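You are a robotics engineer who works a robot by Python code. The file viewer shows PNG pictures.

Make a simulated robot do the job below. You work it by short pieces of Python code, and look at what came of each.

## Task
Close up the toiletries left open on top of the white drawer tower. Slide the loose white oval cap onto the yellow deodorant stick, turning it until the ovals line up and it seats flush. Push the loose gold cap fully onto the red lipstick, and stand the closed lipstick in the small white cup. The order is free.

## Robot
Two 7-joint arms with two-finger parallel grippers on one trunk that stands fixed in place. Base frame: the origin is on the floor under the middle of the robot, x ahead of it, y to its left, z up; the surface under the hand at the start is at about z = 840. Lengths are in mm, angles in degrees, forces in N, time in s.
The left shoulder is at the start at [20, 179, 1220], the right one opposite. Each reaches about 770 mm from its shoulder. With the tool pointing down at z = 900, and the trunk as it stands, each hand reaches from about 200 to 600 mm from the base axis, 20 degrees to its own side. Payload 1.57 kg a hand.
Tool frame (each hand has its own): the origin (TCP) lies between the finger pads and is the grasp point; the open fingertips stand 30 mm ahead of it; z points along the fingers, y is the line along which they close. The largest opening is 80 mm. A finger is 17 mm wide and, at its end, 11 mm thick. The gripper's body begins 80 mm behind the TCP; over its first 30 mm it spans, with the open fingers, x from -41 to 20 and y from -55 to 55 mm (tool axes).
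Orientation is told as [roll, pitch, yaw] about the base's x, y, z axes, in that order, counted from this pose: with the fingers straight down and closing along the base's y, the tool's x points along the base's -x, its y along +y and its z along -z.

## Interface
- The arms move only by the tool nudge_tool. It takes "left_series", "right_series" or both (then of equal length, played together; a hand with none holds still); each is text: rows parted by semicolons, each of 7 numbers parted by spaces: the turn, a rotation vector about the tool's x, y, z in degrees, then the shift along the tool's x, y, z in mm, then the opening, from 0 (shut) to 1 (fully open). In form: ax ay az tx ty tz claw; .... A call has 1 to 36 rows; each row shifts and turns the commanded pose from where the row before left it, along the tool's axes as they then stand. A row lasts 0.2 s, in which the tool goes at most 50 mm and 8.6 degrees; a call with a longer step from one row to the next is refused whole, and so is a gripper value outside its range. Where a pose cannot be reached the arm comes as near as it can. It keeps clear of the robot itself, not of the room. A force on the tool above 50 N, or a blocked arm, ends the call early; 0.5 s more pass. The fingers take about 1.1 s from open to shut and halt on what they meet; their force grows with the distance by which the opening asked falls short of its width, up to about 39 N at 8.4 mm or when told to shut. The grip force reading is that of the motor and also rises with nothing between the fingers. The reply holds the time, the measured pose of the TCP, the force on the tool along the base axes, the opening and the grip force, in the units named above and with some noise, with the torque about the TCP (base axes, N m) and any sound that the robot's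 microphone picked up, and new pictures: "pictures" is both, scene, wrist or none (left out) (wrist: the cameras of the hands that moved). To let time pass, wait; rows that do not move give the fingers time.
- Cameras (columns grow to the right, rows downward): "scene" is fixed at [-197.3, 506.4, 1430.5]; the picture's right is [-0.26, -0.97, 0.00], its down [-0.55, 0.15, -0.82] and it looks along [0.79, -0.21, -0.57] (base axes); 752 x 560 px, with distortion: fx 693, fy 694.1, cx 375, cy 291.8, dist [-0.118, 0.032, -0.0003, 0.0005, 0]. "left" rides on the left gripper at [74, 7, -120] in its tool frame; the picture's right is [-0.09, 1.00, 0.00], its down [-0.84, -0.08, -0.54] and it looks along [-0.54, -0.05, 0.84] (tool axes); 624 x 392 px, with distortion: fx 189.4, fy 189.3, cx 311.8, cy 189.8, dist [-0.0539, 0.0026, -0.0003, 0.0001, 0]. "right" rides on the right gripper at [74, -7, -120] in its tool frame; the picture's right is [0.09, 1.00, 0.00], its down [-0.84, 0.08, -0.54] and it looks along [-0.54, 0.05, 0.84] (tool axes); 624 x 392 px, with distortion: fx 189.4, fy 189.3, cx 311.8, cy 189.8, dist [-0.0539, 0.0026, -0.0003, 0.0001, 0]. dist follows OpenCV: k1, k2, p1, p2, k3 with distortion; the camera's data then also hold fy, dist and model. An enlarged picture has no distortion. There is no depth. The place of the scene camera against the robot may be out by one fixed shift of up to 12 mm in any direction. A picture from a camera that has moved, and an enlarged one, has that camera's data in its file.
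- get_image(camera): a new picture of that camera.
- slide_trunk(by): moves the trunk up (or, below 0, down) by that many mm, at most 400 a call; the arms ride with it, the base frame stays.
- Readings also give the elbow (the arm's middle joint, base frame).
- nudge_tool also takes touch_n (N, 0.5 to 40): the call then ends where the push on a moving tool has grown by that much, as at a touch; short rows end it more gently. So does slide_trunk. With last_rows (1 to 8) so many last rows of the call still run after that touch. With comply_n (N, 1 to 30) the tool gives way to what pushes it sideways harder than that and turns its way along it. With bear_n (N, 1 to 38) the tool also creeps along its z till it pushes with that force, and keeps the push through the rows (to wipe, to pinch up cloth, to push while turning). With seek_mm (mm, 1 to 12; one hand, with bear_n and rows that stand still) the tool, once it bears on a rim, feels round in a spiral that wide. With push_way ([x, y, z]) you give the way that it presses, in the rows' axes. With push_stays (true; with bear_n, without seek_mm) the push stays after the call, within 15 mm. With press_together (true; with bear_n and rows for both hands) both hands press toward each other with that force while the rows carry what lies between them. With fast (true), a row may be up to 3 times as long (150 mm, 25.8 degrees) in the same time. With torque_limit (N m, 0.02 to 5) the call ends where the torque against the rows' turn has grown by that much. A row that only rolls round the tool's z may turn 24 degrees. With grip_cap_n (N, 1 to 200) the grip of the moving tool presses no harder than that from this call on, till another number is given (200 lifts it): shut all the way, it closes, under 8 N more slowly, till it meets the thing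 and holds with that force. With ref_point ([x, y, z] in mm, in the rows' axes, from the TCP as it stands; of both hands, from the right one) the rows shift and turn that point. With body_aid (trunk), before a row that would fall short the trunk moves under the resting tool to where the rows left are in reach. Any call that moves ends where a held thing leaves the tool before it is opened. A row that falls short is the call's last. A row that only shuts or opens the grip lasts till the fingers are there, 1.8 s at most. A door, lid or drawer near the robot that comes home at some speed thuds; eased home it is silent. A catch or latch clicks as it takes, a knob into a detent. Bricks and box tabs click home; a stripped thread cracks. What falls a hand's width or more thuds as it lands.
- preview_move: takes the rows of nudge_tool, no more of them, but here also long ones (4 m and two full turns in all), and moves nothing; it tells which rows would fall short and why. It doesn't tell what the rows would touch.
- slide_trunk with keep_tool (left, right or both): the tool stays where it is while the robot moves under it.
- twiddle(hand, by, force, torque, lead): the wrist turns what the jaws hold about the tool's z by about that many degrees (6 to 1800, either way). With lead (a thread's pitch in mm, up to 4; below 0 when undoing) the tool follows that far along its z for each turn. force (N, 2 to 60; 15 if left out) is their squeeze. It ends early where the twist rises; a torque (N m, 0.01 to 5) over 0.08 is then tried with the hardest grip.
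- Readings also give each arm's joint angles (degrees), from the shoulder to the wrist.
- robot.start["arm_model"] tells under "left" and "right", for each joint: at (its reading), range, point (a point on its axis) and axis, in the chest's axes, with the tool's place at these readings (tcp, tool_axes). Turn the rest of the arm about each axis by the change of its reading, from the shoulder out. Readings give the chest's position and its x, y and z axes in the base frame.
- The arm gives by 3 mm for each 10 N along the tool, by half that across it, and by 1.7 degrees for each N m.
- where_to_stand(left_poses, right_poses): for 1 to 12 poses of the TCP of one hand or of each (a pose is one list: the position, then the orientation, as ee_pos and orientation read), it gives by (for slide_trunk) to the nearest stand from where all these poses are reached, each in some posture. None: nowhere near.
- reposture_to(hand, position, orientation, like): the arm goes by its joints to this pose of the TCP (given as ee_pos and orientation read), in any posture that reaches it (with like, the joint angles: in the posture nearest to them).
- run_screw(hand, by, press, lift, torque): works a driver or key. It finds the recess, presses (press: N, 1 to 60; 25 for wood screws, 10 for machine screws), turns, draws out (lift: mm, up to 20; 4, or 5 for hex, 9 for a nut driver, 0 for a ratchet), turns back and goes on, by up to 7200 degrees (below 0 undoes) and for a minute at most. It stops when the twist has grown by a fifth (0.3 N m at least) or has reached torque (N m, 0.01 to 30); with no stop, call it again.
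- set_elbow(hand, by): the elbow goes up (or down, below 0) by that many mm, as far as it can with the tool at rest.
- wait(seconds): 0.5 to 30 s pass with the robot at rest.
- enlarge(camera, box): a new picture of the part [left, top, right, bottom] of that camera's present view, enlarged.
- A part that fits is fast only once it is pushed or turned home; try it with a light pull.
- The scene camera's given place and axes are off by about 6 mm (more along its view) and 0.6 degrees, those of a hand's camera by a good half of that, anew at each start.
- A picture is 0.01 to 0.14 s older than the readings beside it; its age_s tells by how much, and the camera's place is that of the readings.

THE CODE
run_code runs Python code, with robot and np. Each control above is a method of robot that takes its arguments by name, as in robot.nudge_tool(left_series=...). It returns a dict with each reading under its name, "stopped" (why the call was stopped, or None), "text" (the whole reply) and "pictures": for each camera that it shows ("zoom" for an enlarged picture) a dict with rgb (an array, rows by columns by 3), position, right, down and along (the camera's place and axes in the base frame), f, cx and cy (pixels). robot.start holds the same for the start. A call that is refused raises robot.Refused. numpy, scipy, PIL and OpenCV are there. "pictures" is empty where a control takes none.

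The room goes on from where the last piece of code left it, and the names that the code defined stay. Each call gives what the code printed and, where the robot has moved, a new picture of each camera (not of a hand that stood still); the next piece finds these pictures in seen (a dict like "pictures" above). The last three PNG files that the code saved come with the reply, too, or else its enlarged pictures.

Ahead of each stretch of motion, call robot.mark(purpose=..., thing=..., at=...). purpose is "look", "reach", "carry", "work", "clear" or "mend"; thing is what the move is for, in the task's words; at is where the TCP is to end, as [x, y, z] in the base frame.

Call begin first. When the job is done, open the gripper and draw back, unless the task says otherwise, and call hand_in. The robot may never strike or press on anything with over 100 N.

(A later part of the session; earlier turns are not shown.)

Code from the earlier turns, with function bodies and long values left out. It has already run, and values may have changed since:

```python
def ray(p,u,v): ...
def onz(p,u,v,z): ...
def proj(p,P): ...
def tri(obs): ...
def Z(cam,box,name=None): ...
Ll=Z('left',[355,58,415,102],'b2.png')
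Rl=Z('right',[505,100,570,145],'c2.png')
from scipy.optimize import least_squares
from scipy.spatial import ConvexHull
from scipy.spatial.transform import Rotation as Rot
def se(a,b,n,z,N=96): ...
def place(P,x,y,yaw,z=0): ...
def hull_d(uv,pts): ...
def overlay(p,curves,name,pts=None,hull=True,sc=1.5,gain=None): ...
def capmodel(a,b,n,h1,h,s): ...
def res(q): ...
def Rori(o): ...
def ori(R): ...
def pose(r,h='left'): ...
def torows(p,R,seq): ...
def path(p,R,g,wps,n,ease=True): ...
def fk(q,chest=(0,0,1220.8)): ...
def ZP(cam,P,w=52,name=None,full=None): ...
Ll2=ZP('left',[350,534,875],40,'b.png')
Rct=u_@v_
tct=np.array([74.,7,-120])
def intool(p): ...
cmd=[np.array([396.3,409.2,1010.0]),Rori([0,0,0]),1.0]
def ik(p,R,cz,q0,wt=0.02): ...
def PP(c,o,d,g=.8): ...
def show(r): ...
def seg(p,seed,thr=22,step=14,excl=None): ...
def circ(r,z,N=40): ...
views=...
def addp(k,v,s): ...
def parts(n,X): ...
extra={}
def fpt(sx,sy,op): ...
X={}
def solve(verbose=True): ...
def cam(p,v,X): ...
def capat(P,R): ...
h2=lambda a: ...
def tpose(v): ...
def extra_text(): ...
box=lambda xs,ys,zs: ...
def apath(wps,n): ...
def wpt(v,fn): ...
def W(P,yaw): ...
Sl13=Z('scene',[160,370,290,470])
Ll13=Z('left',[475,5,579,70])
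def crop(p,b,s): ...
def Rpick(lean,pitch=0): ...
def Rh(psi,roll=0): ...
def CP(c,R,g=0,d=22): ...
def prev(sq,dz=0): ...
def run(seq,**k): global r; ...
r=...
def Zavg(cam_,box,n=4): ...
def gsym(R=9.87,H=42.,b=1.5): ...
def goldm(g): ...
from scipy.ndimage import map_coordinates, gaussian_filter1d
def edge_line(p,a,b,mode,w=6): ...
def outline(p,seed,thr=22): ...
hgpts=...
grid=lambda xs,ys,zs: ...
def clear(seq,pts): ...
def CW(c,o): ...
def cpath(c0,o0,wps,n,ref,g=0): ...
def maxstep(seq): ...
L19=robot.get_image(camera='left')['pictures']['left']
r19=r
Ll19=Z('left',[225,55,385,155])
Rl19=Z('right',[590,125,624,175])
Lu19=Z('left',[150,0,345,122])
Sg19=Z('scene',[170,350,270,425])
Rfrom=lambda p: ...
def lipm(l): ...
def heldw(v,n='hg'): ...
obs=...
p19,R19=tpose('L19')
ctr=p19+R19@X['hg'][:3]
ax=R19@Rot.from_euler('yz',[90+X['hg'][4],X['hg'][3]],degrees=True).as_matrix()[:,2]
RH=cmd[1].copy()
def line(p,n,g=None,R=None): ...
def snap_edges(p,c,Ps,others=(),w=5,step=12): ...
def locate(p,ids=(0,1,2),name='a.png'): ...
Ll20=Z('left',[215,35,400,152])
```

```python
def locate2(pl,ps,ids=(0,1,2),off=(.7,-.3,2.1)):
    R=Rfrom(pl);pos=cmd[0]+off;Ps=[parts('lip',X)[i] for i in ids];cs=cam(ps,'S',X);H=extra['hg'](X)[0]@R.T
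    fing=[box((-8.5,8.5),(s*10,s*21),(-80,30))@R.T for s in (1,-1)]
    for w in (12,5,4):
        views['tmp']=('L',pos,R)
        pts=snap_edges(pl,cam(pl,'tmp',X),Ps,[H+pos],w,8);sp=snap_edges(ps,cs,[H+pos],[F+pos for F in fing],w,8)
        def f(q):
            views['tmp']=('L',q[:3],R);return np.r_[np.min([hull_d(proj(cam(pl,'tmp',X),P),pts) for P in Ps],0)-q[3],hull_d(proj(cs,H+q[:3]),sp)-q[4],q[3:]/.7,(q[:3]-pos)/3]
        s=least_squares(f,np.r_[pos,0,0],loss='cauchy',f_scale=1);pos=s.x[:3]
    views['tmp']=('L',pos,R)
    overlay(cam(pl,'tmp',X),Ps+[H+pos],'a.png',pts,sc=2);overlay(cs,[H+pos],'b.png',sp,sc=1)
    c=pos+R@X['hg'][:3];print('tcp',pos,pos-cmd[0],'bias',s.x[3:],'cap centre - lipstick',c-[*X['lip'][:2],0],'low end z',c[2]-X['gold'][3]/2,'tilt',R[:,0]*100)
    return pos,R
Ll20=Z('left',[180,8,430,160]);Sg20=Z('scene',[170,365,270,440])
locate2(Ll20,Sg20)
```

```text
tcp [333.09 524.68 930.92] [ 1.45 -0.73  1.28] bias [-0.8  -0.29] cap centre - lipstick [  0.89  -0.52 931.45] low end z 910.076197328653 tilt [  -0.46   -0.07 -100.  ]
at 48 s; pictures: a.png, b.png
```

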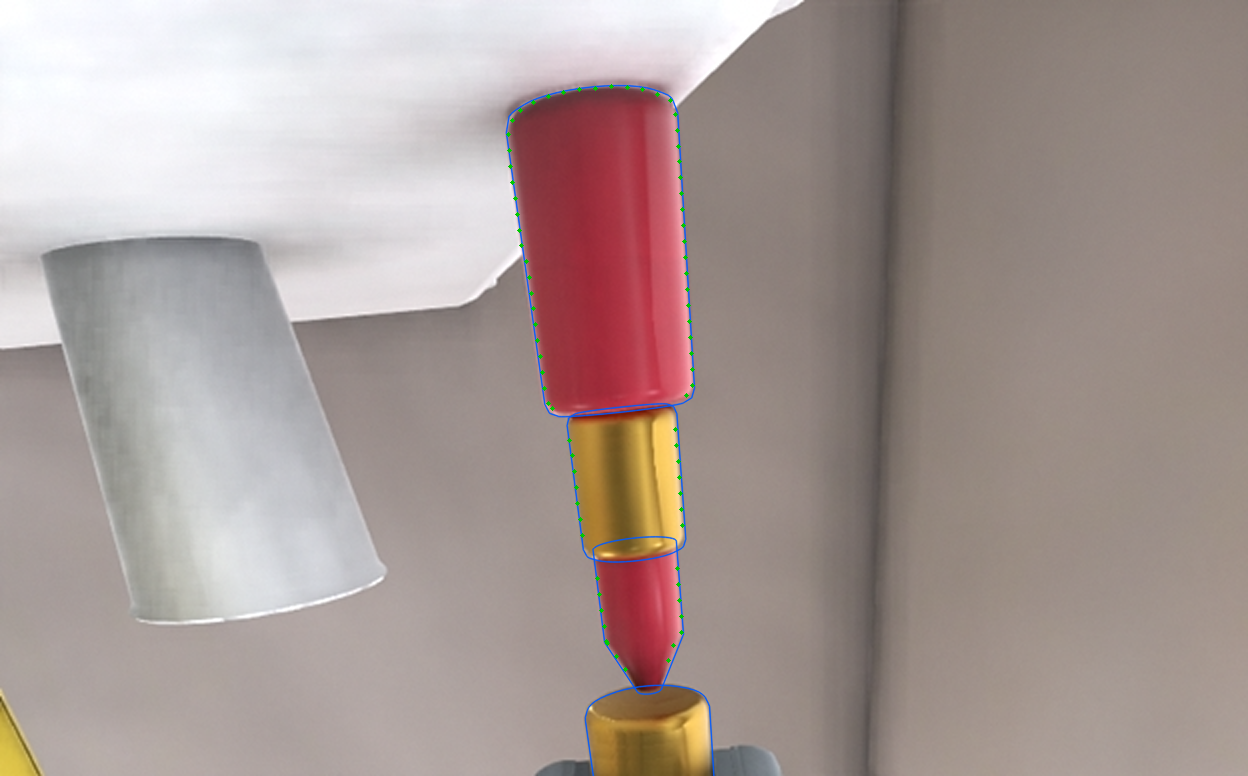

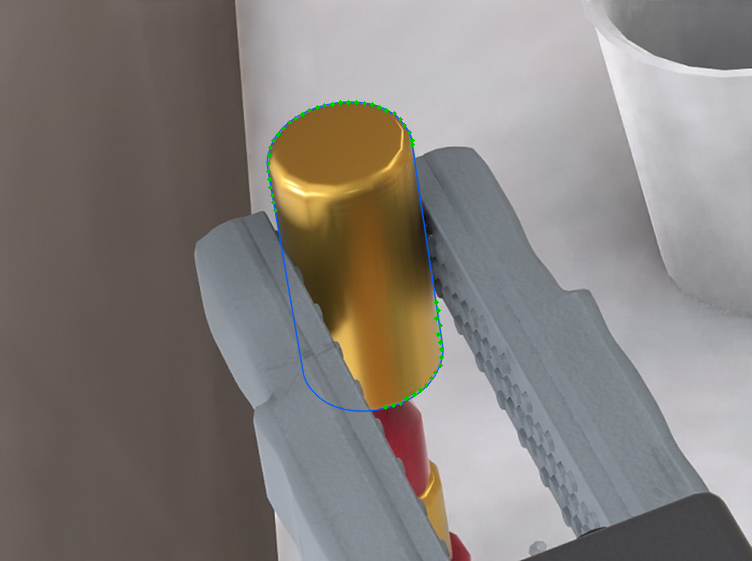

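```python
robot.mark(purpose='work',thing='gold cap onto the red lipstick',at=list(cmd[0]+[-.8,.45,-40.5]))
pa=cmd[0]+[-.8,.45,0];c20=list(cmd)
run([(pa-[0,0,d],RH,0) for d in (.6,1.2,1.8,2.3,2.8,3.3,3.8,4.3,4.8,5.3)],touch_n=2)
Ll21=Z('left',[180,8,430,160]);Sg21=Z('scene',[170,365,270,440])
locate2(Ll21,Sg21,off=(1.4,-.7,1.3) if r['stopped'] is None else (0,0,0))
Lg21=Z('left',[250,135,374,213]);overlay(Lg21,[hgpts],'c.png',sc=1)
```

```text
None | t 50.6 pos [331.1, 524.5, 924.7] cmd [330.83 525.86 924.34] ori [9.7, -89.7, 5.6] F [-0.2, -0.2, -0.2] T [0.0, 0.03, 0.01] open 18.5 9.6 q [-18.5, 21.2, 58.7, 118.2, 71.2, -39.3, -32.5] chest [-0.0, 0.1, 1056.8]
["left joints allow a turn about the tool's z of: [300.0, -260.0]"]
tcp [331.48 524.98 924.67] [ 0.65 -0.88  0.34] bias [-0.72 -0.38] cap centre - lipstick [ -0.72  -0.2  925.2 ] low end z 903.822651605379 tilt [  -0.47   -0.18 -100.  ]
at 51 s; pictures: scene, left, a.png, b.png, c.png
```

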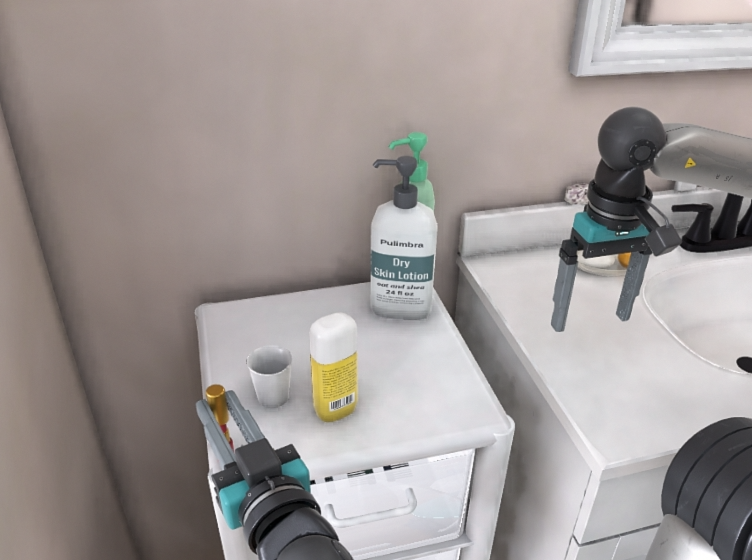

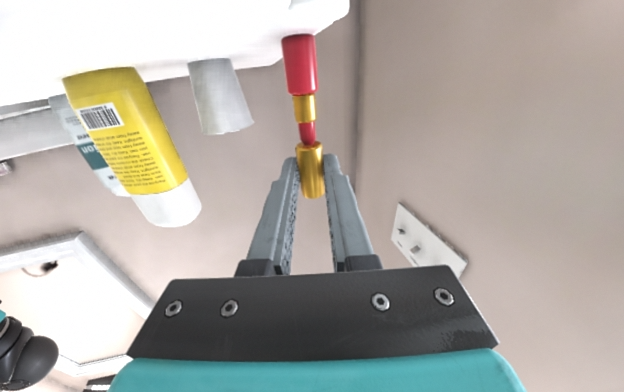

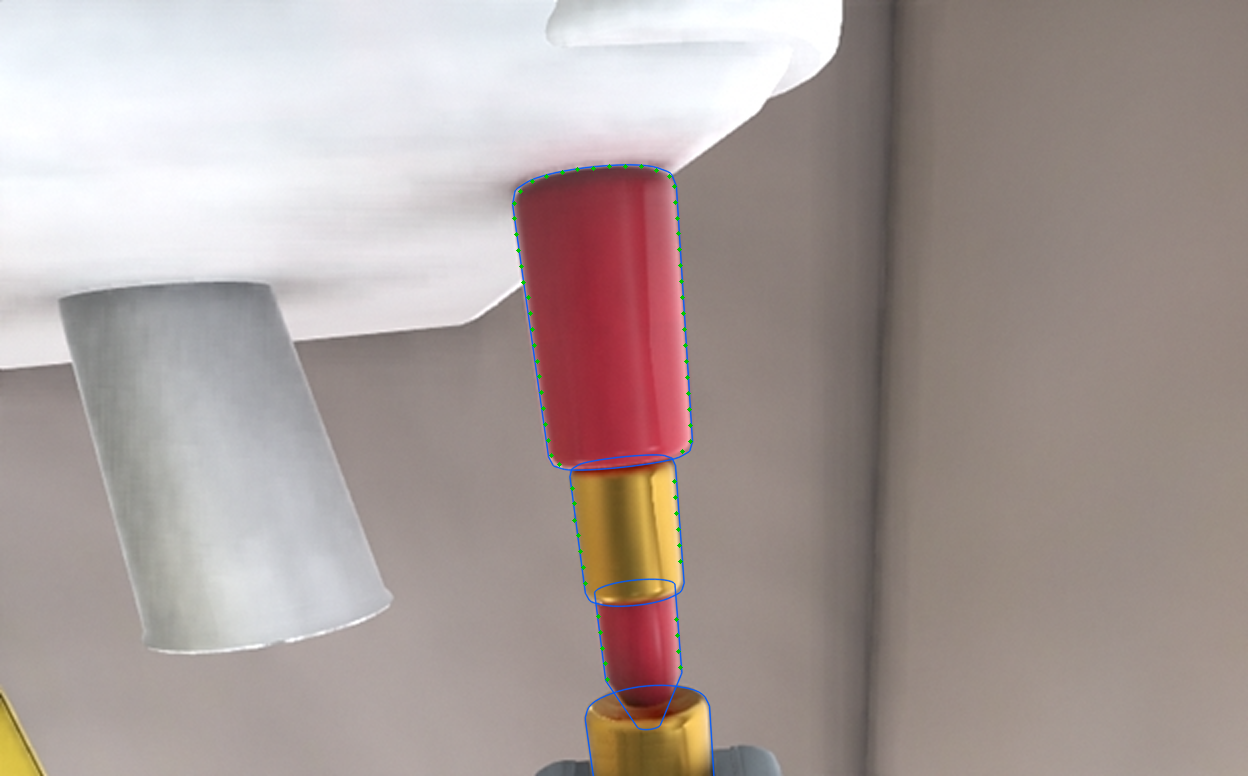

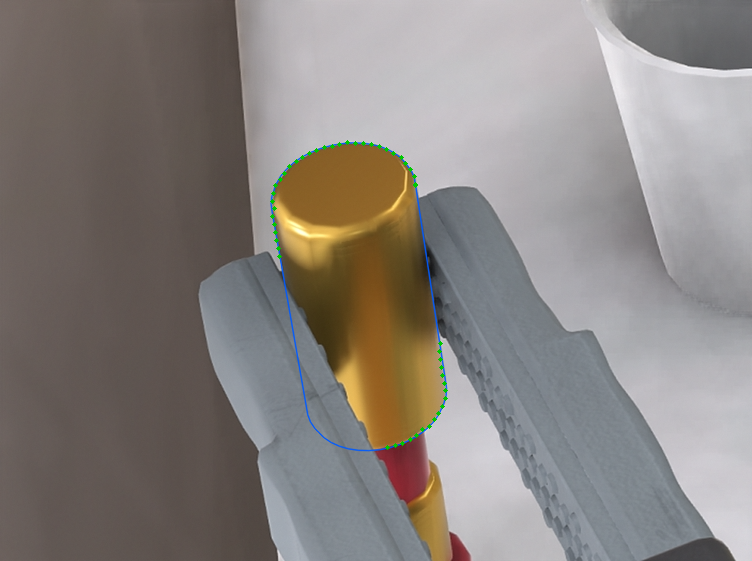

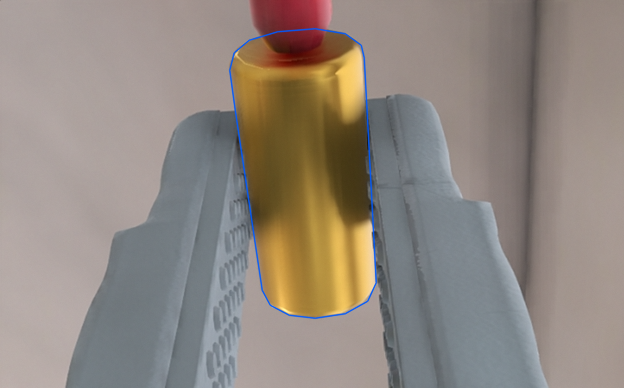

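```python
pa=cmd[0]+[.4,.15,0]
run([(pa-[0,0,d],RH,0) for d in np.arange(1,14.1,1)],touch_n=2)
Ll22=Z('left',[215,50,400,166]);Sg22=Z('scene',[170,375,270,450])
locate2(Ll22,Sg22,off=(.7,-.8,.5) if r['stopped'] is None else (0,0,0))
```

```text
None | t 53.8 pos [331.7, 526.4, 910.8] cmd [331.23 526.01 910.34] ori [15.1, -89.9, 0.2] F [-0.4, -0.4, -0.5] T [-0.03, 0.0, -0.02] open 18.5 10.2 q [-18.9, 20.1, 57.8, 116.7, 73.4, -37.6, -36.2] chest [-0.0, 0.1, 1056.8]
["left joints allow a turn about the tool's z of: [310.0, -260.0]"]
tcp [331.49 525.24 910.82] [ 0.26 -0.77  0.48] bias [-0.91 -0.39] cap centre - lipstick [ -0.71   0.04 911.37] low end z 889.9934583159352 tilt [  -0.35   -0.19 -100.  ]
at 54 s; pictures: scene, left, a.png, b.png
```

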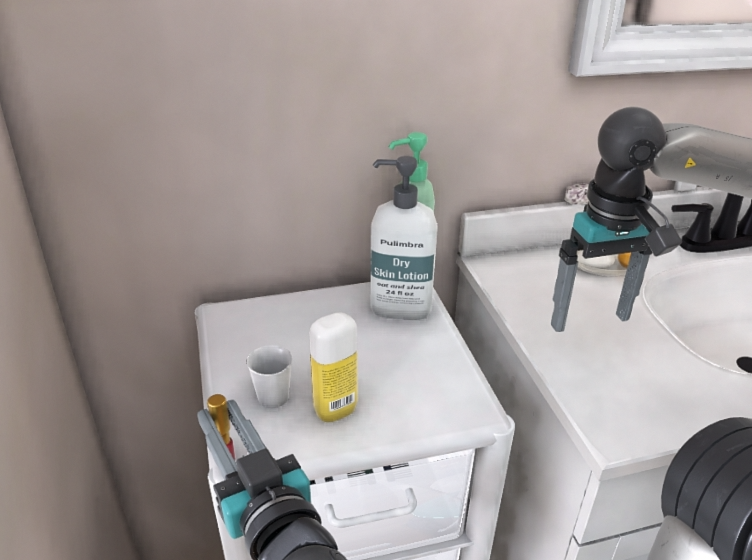

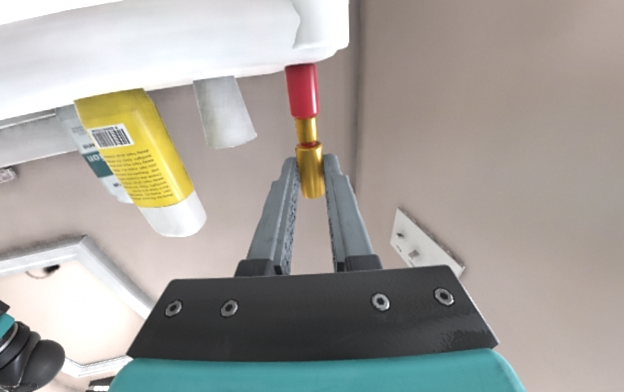

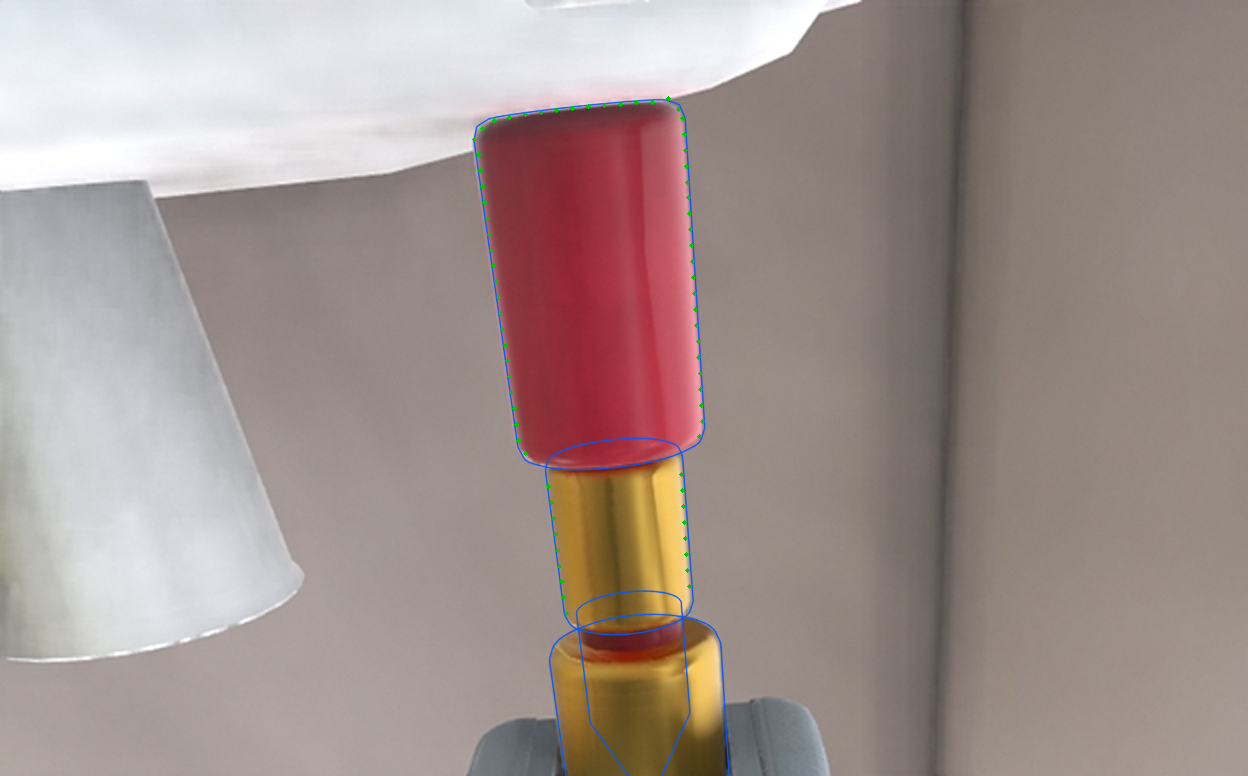

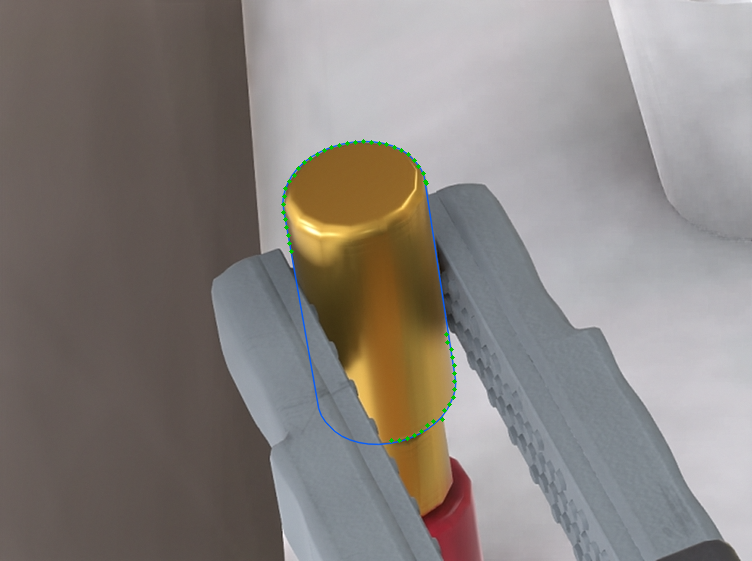

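```python
pa=cmd[0]+[.55,0,0];c22=list(cmd)
run([(pa-[0,0,d],RH,0) for d in (.7,1.4,2,2.6,3.2,3.8,4.5,5.3,6.3,7.5,9,10.5,12,13.5,15,16.3,17.3,18.2,19,19.7,20.3)],touch_n=2.5)
Ll23=Z('left',[215,70,400,186]);Sg23=Z('scene',[170,395,270,470])
locate2(Ll23,Sg23,ids=(0,),off=(.3,-.8,.5) if r['stopped'] is None else (0,0,0))
```

```text
stopped in row 8 (left hand): the force on the tool changed by as much as was asked; the commanded pose now lies on the row's line, as far along as the tool got | t 56.0 pos [331.7, 526.0, 909.4] cmd [331.7 526.  909.4] ori [6.1, -89.9, 9.1] F [0.5, 0.3, 0.9] T [-0.01, -0.02, 0.01] open 18.5 9.5 q [-19.0, 19.9, 57.6, 116.2, 74.0, -37.3, -37.0] chest [-0.0, 0.1, 1056.8]
["left joints allow a turn about the tool's z of: [310.0, -270.0]", "stopped in row 8 (left hand): the force on the tool changed by as much as was asked; the commanded pose now lies on the row's line, as far along as the tool got"]
tcp [331.65 525.94 908.13] [-0.05 -0.06 -1.27] bias [-0.84 -0.09] cap centre - lipstick [ -0.56   0.76 908.7 ] low end z 887.3195002008943 tilt [  -0.3    -0.12 -100.  ]
at 56 s; pictures: scene, left, a.png, b.png
```

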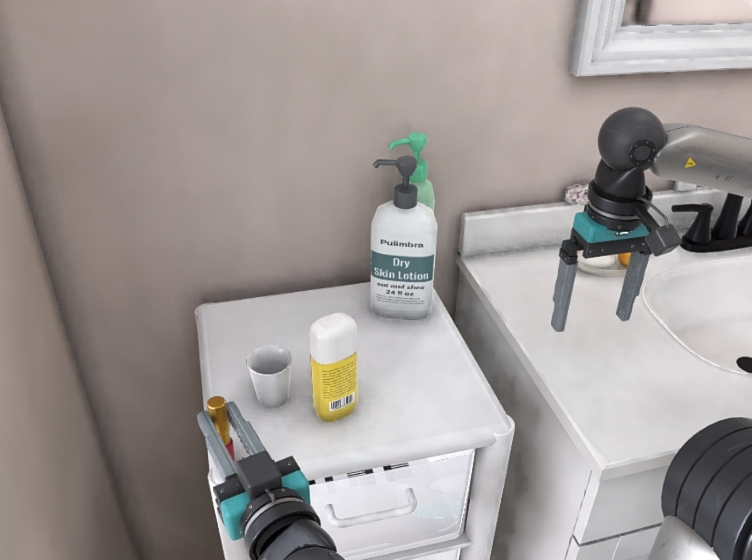

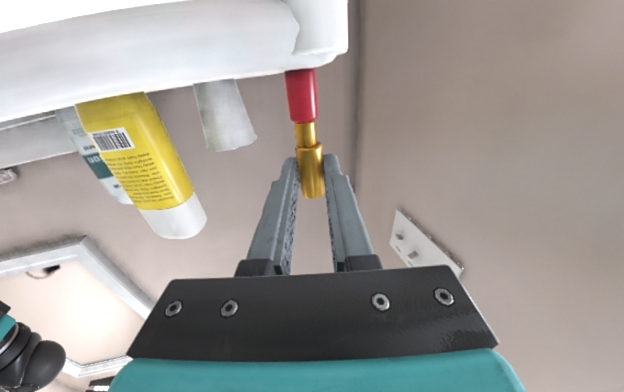

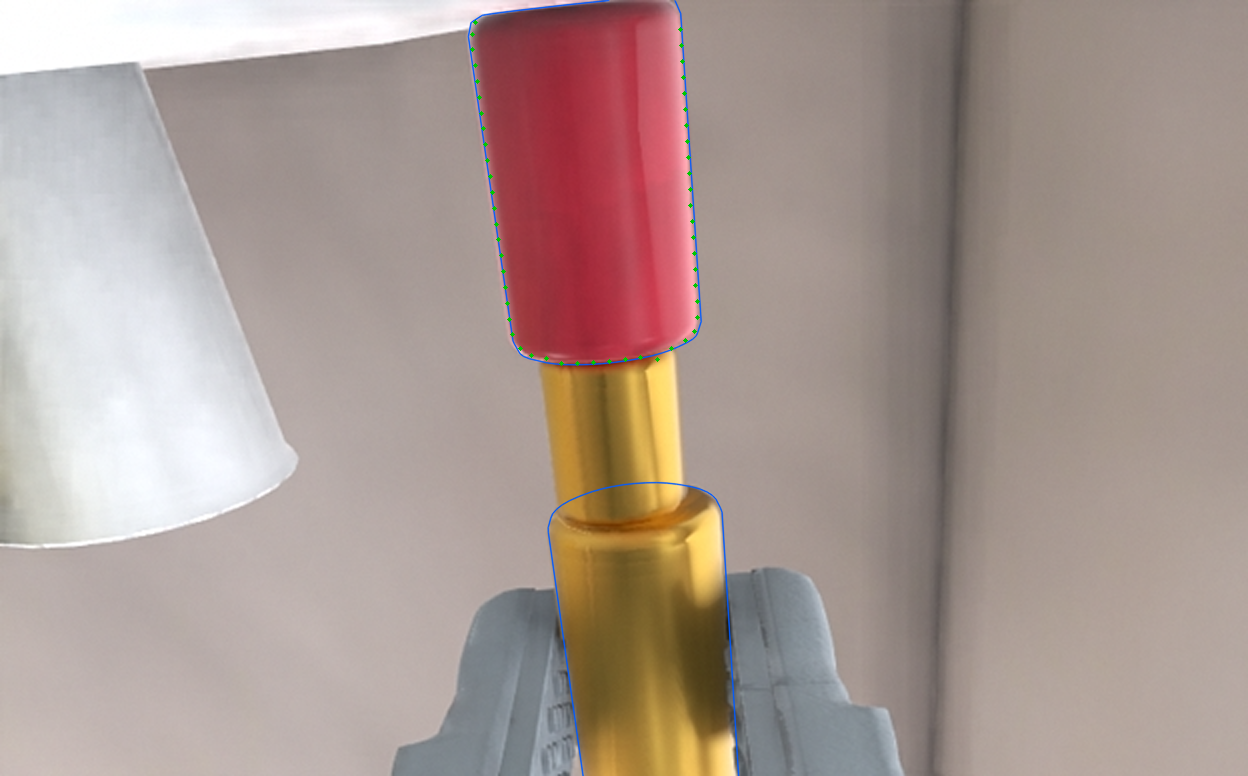

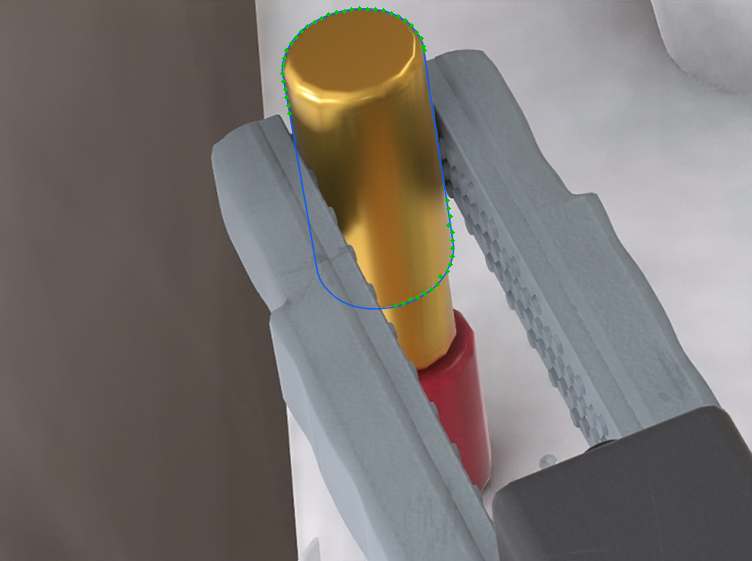

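```python
cmd[:]=[np.array([pa[0],pa[1],907.6]),RH,0]
robot.mark(purpose='work',thing='gold cap onto the red lipstick',at=list(cmd[0]+[.5,-.7,-18]))
p_=cmd[0].copy()
run([(p_+[0,0,.8],RH,0),(p_+[.3,-.35,1.3],RH,0),(p_+[.55,-.7,1.3],RH,0)])
Ll24=Z('left',[215,60,400,176]);Sg24=Z('scene',[170,385,270,460])
p24,R24=locate2(Ll24,Sg24,ids=(0,1),off=(0,-.3,.5))
```

```text
None | t 56.8 pos [332.1, 526.1, 908.7] cmd [332.33 525.31 908.9 ] ori [8.9, -89.7, 6.3] F [-0.2, 0.4, -0.8] T [0.0, 0.01, -0.03] open 18.5 9.7 q [-18.8, 20.1, 57.5, 116.4, 73.5, -37.4, -36.4] chest [-0.0, 0.1, 1056.8]
["left joints allow a turn about the tool's z of: [310.0, -270.0]"]
tcp [332.5  525.56 909.33] [0.16 0.25 0.43] bias [-0.84 -0.38] cap centre - lipstick [  0.3    0.34 909.83] low end z 888.4555829206763 tilt [  -0.59   -0.18 -100.  ]
at 57 s; pictures: scene, a.png, b.png
```

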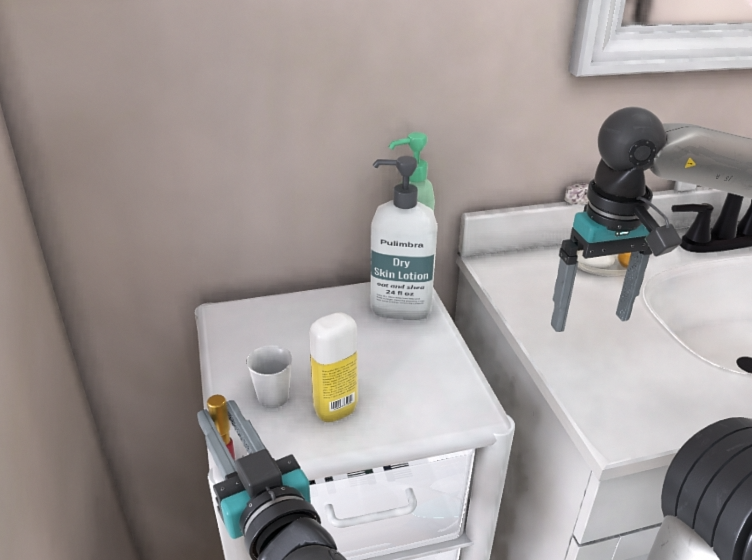

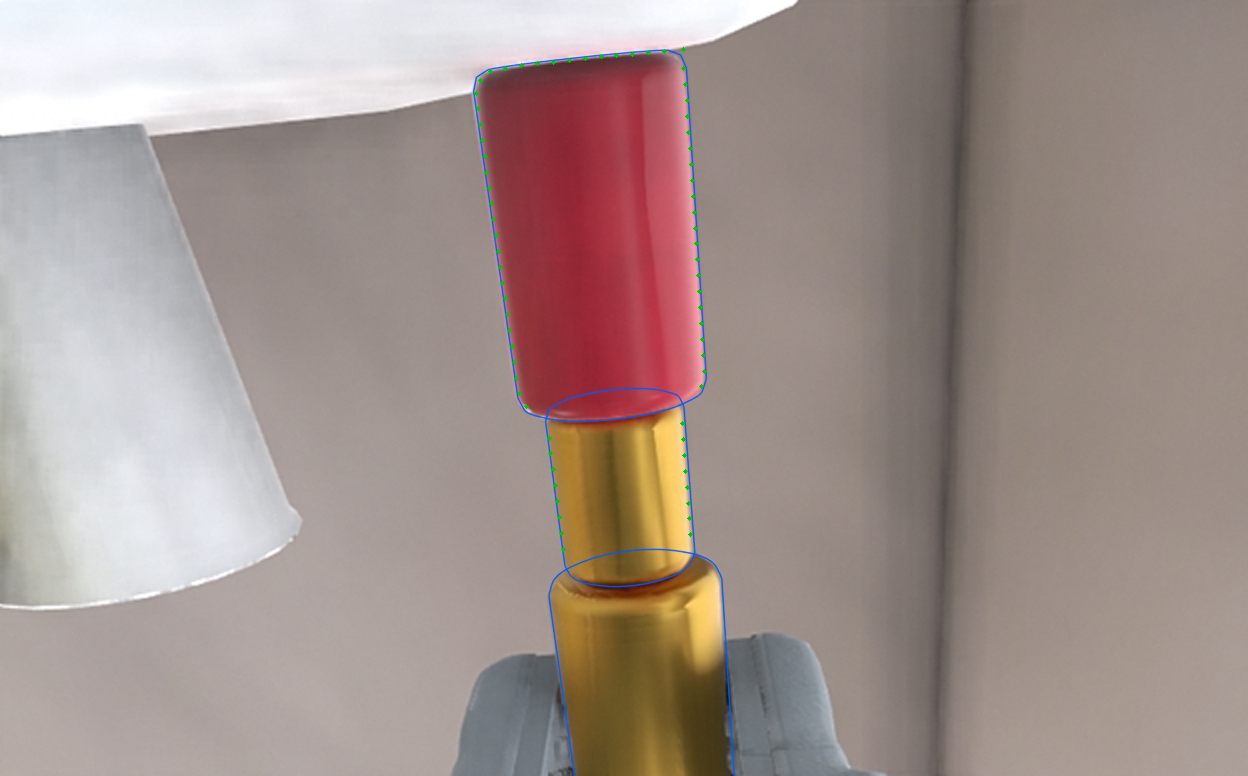

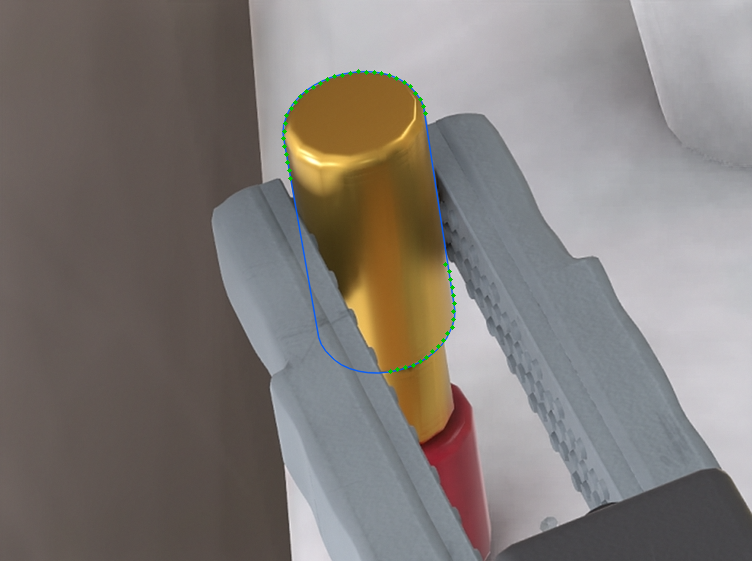

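```python
pa=cmd[0]+[-.15,-.3,0]
run([(pa-[0,0,d],RH,0) for d in (0,.4,.9,1.4,1.9,2.4,3,3.7,4.5,5.5,7,8.5,10,11.5,13,14.5,15.8,16.8,17.6,18.3,18.8)],touch_n=3)
if r['stopped']: cmd[:]=[np.array([pa[0],pa[1],r['left_ee_pos'][2]-.5]),RH,0]
Ll25=Z('left',[215,62,400,178]);Sg25=Z('scene',[170,390,270,465])
p25,R25=locate2(Ll25,Sg25,ids=(0,),off=(0,0,.5))
```

```text
None | t 61.4 pos [332.0, 524.9, 892.3] cmd [332.18 525.01 890.1 ] ori [25.5, -89.9, -10.4] F [-0.3, 0.3, 1.5] T [0.03, -0.02, 0.0] open 18.5 9.6 q [-19.2, 18.5, 56.3, 114.6, 76.5, -35.5, -41.4] chest [-0.1, 0.0, 1056.9]
["left joints allow a turn about the tool's z of: [320.0, -270.0]"]
tcp [329.49 524.03 894.99] [-2.69 -0.97  4.89] bias [ 0.25 -0.79] cap centre - lipstick [ -2.71  -1.18 895.58] low end z 874.200822991058 tilt [  -0.23   -0.04 -100.  ]
at 61 s; pictures: scene, left, a.png, b.png
```

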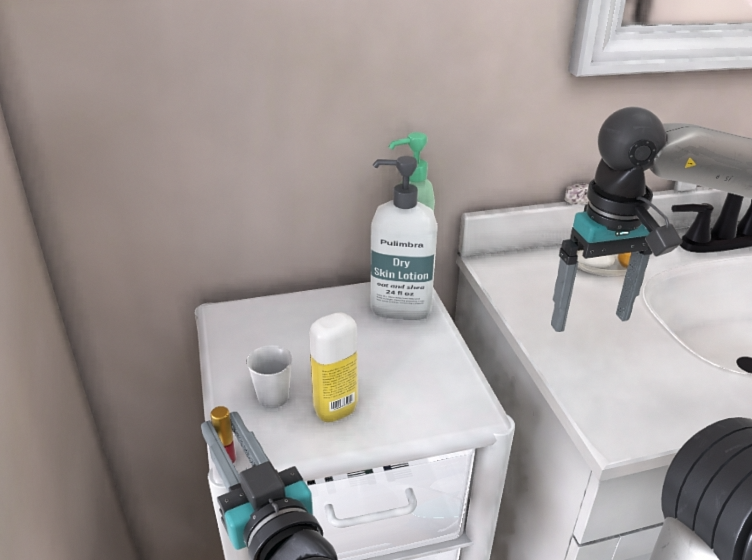

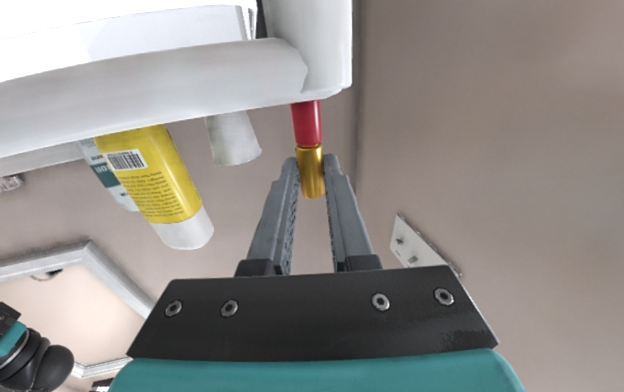

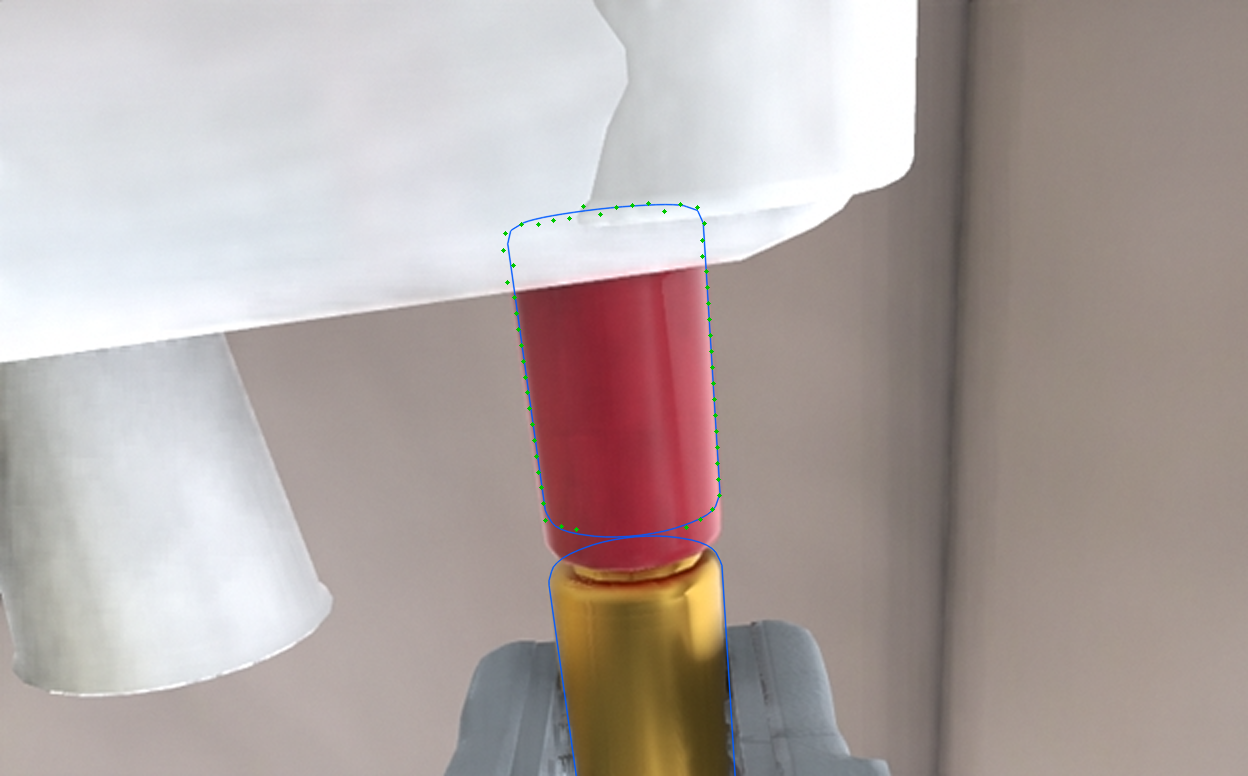

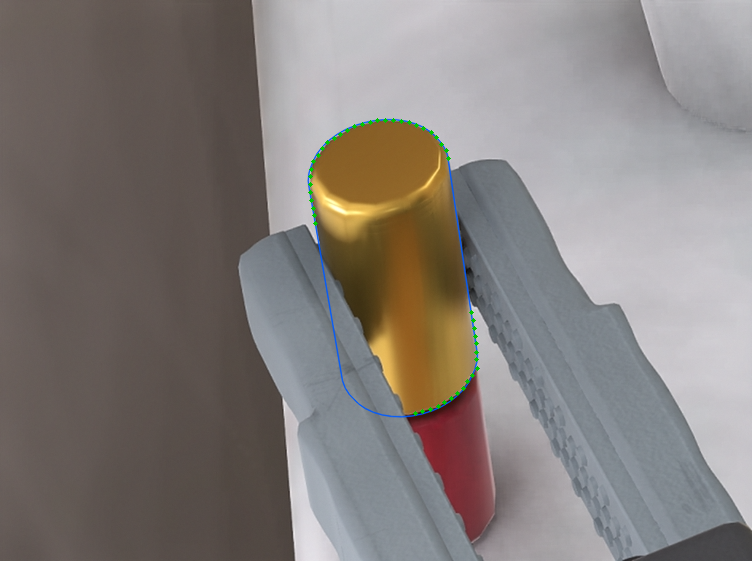

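```python
pb=cmd[0].copy()
run([(pb-[0,0,d],RH,0) for d in (.7,1.4,2.1,2.8,3.5,4.2,4.2,4.2)],touch_n=18)
Ll26=Z('left',[240,100,390,205]);overlay(Ll26,[],'a.png',sc=2);Sg26=Z('scene',[170,390,270,470],'b.png')
```

```text
None | t 63.1 pos [331.6, 523.3, 891.8] cmd [332.18 525.01 885.9 ] ori [161.0, -89.6, -145.9] F [1.0, 0.3, 7.3] T [0.06, -0.15, 0.01] open 18.5 9.2 q [-19.2, 18.2, 56.2, 114.3, 77.6, -34.9, -43.0] chest [-0.2, -0.7, 1057.4]
["left joints allow a turn about the tool's z of: [360.0, -270.0]"]
at 63 s; pictures: scene, left, a.png, b.png
```

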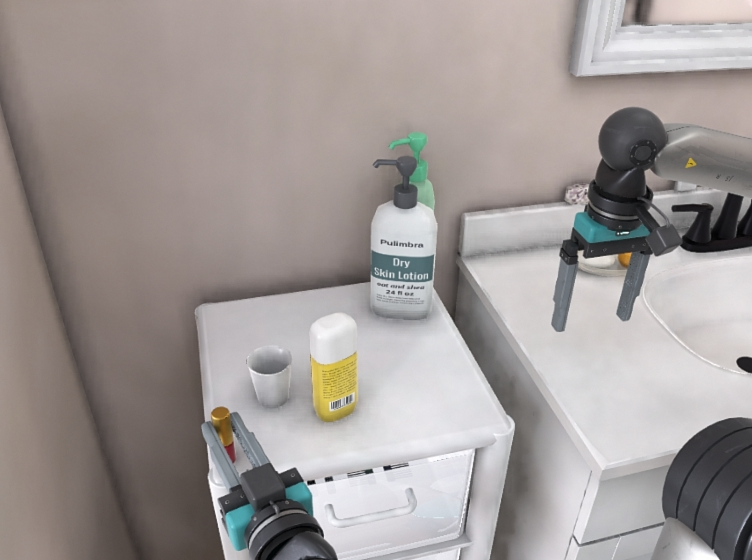

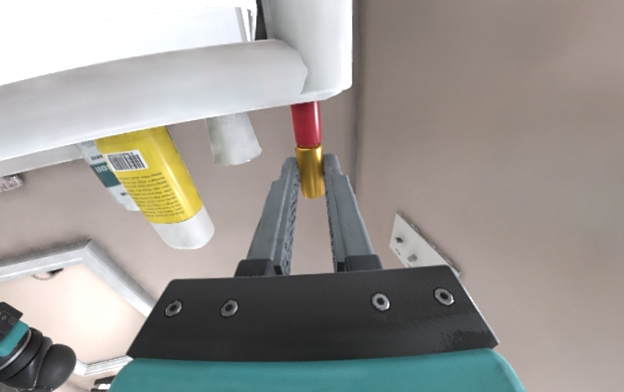

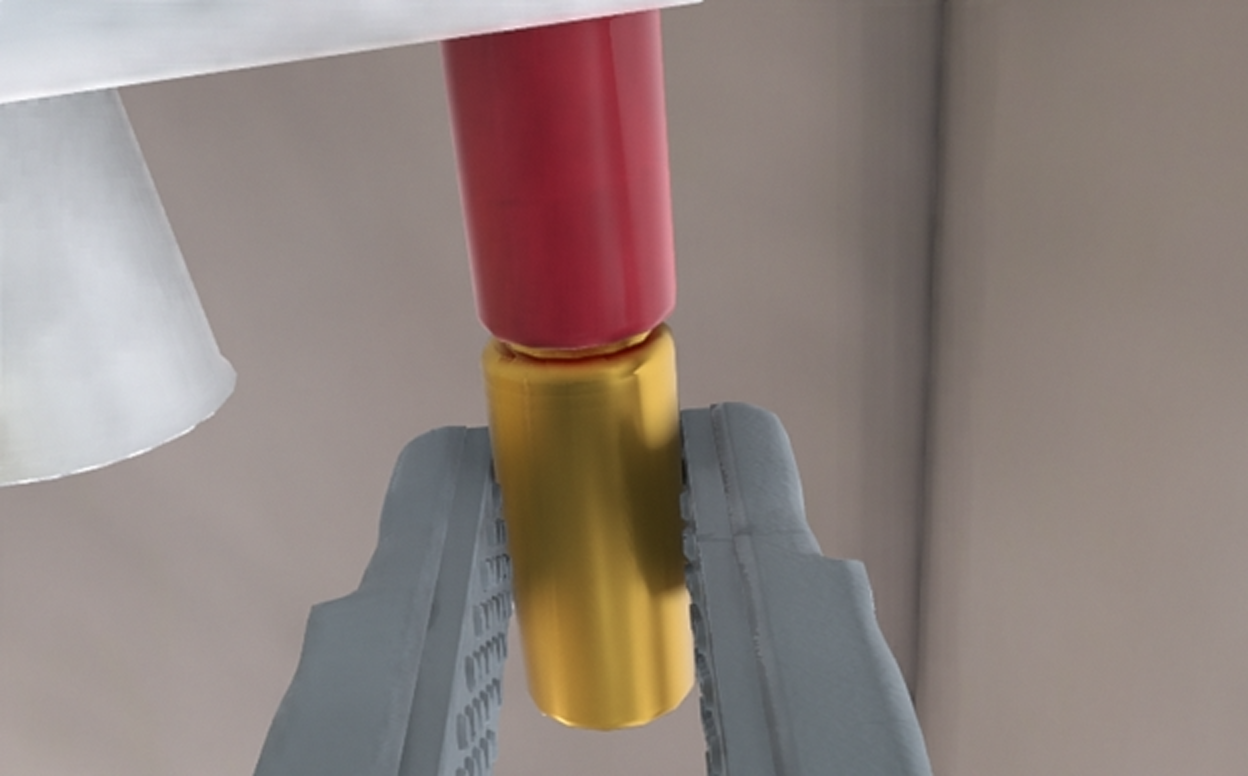

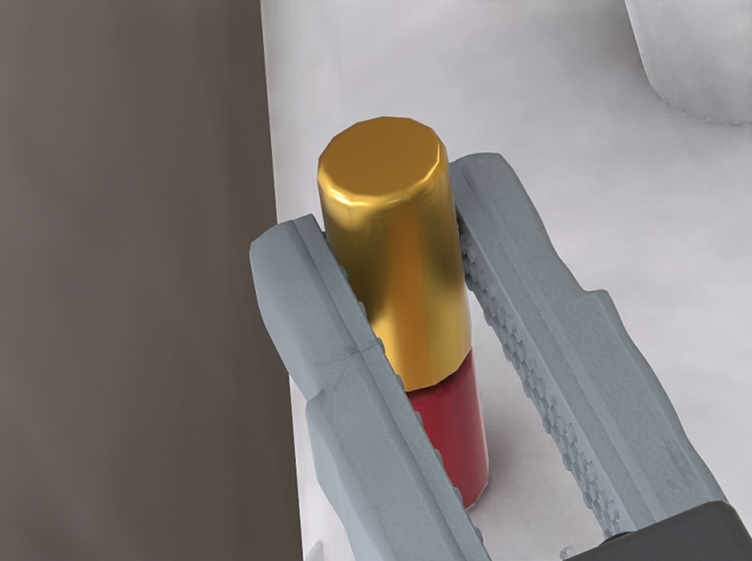

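```python
Lg26=Z('left',[250,135,374,213]);overlay(Lg26,[hgpts],'c.png',sc=1)
pc=cmd[0].copy()
run([(pc+np.array([-.05,.2,-1])*d,RH,0) for d in (.7,1.4,2.1,2.8,3.5,4.2,4.2,4.2)],touch_n=12,grip_cap_n=16)
Ll27=Z('left',[240,100,390,205]);overlay(cam(Ll27,'T',X),parts('hg',X),'a.png',sc=2);Sg27=Z('scene',[170,390,270,470],'b.png')
```

```text
None | t 64.9 pos [332.1, 525.2, 890.1] cmd [331.97 525.85 881.7 ] ori [174.8, -89.0, -160.0] F [-0.5, -1.2, 12.1] T [0.02, -0.23, -0.01] open 18.5 15.2 q [-19.2, 18.3, 56.2, 113.4, 80.0, -34.7, -45.2] chest [-0.4, -1.0, 1057.4]
["left joints allow a turn about the tool's z of: [360.0, -270.0]", 'heard: snap']
at 65 s; pictures: scene, left, c.png, a.png, b.png
```

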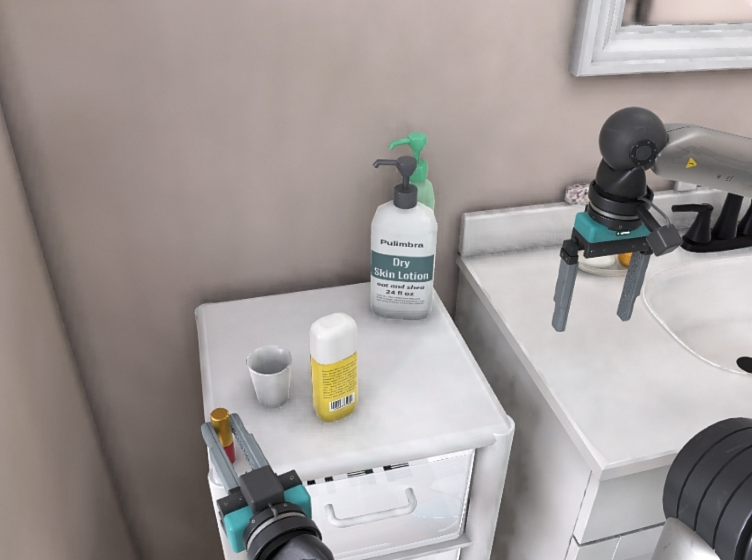

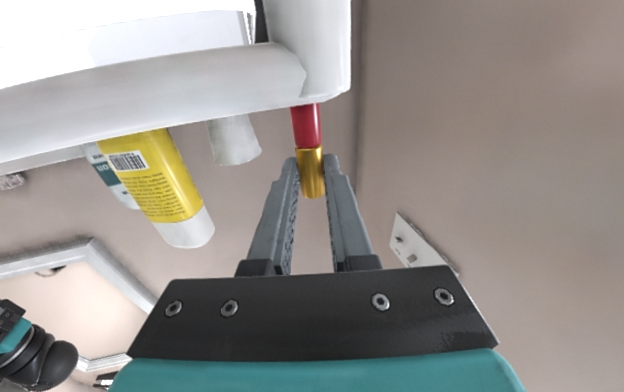

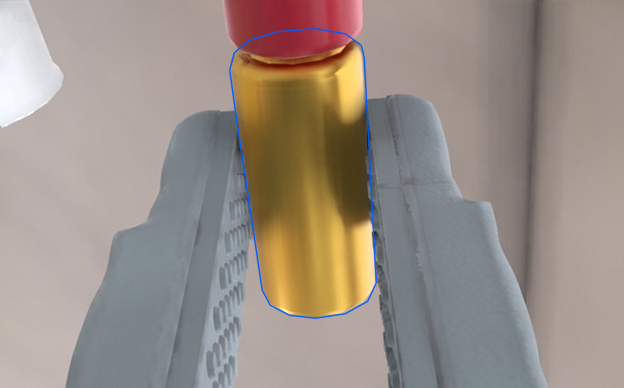

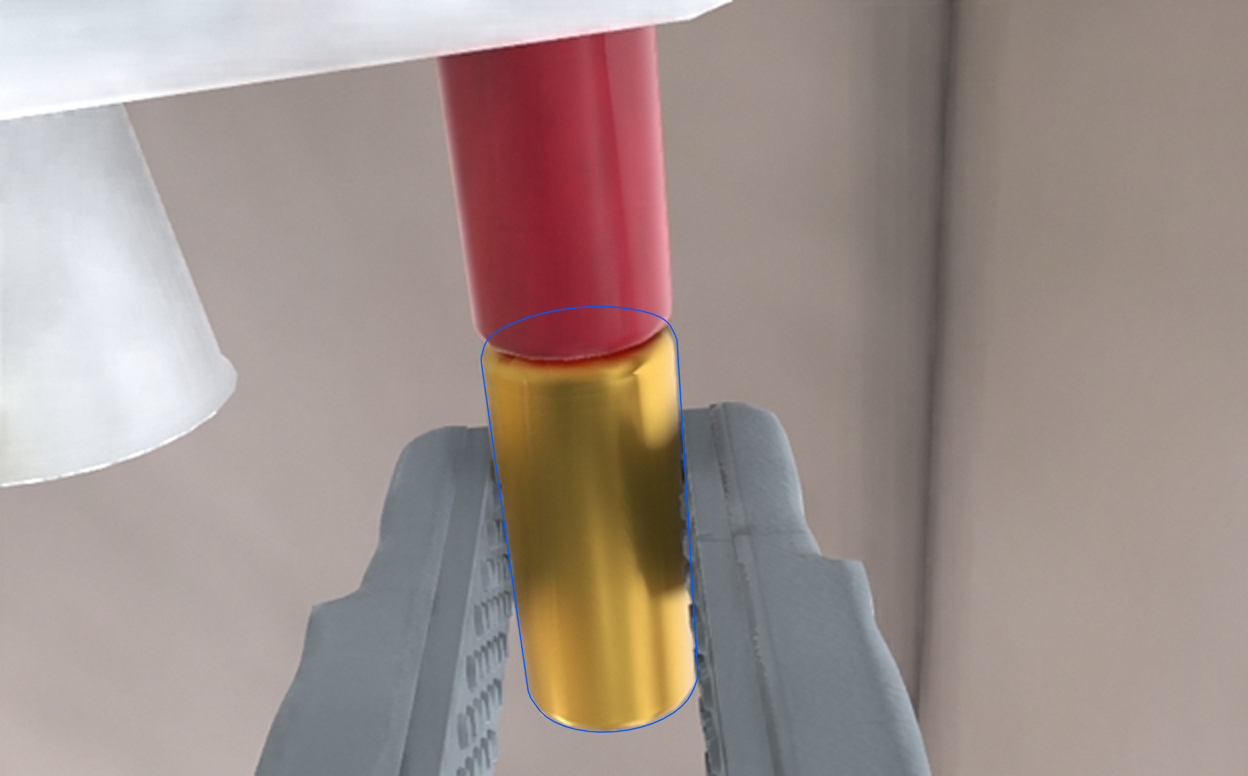

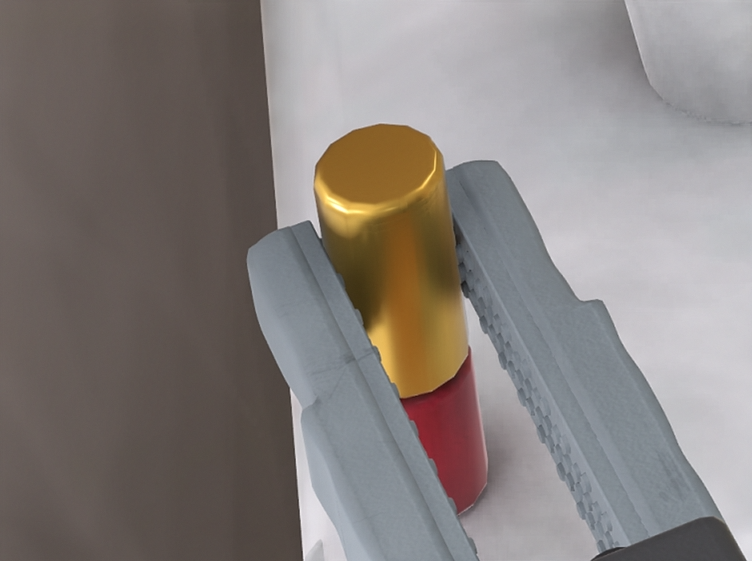

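```python
pn=np.array([332.1,525.3,890.0])
robot.mark(purpose='work',thing='light pull on the gold cap',at=list(pn+[0,0,6]))
run([(np.array([332.05,525.6,885.]),RH,0),(pn+[0,0,-1.5],RH,0),(pn+[0,0,1.5],RH,0),(pn+[0,0,4],RH,0),(pn+[0,0,6],RH,0)],grip_cap_n=12)
Ll28=Z('left',[230,90,400,205]);Sg28=Z('scene',[170,390,270,470],'b.png')
basem=gsym(9.91,30.08)@Rot.from_euler('y',90,degrees=True).as_matrix().T+X['hg'][:3]+[21.38+15.04,0,0]
overlay(cam(Ll28,'T',X),parts('hg',X)+[basem],'a.png',sc=2)
print(Rfrom(Ll28)[:,0]*100,Rfrom(Ll28)[:,2])
```

```text
None | t 66.2 pos [332.9, 524.1, 896.8] cmd [332.1 525.3 896. ] ori [-3.8, -89.8, 18.7] F [-0.6, 0.1, 0.0] T [0.0, -0.01, 0.03] open 18.6 15.0 q [-19.5, 19.4, 56.7, 114.8, 76.6, -36.1, -40.4] chest [0.1, -0.2, 1057.3]
["left joints allow a turn about the tool's z of: [320.0, -270.0]"]
[  -0.39   -0.1  -100.  ] [ 0.97  0.26 -0.  ]
at 66 s; pictures: scene, left, b.png, a.png
```

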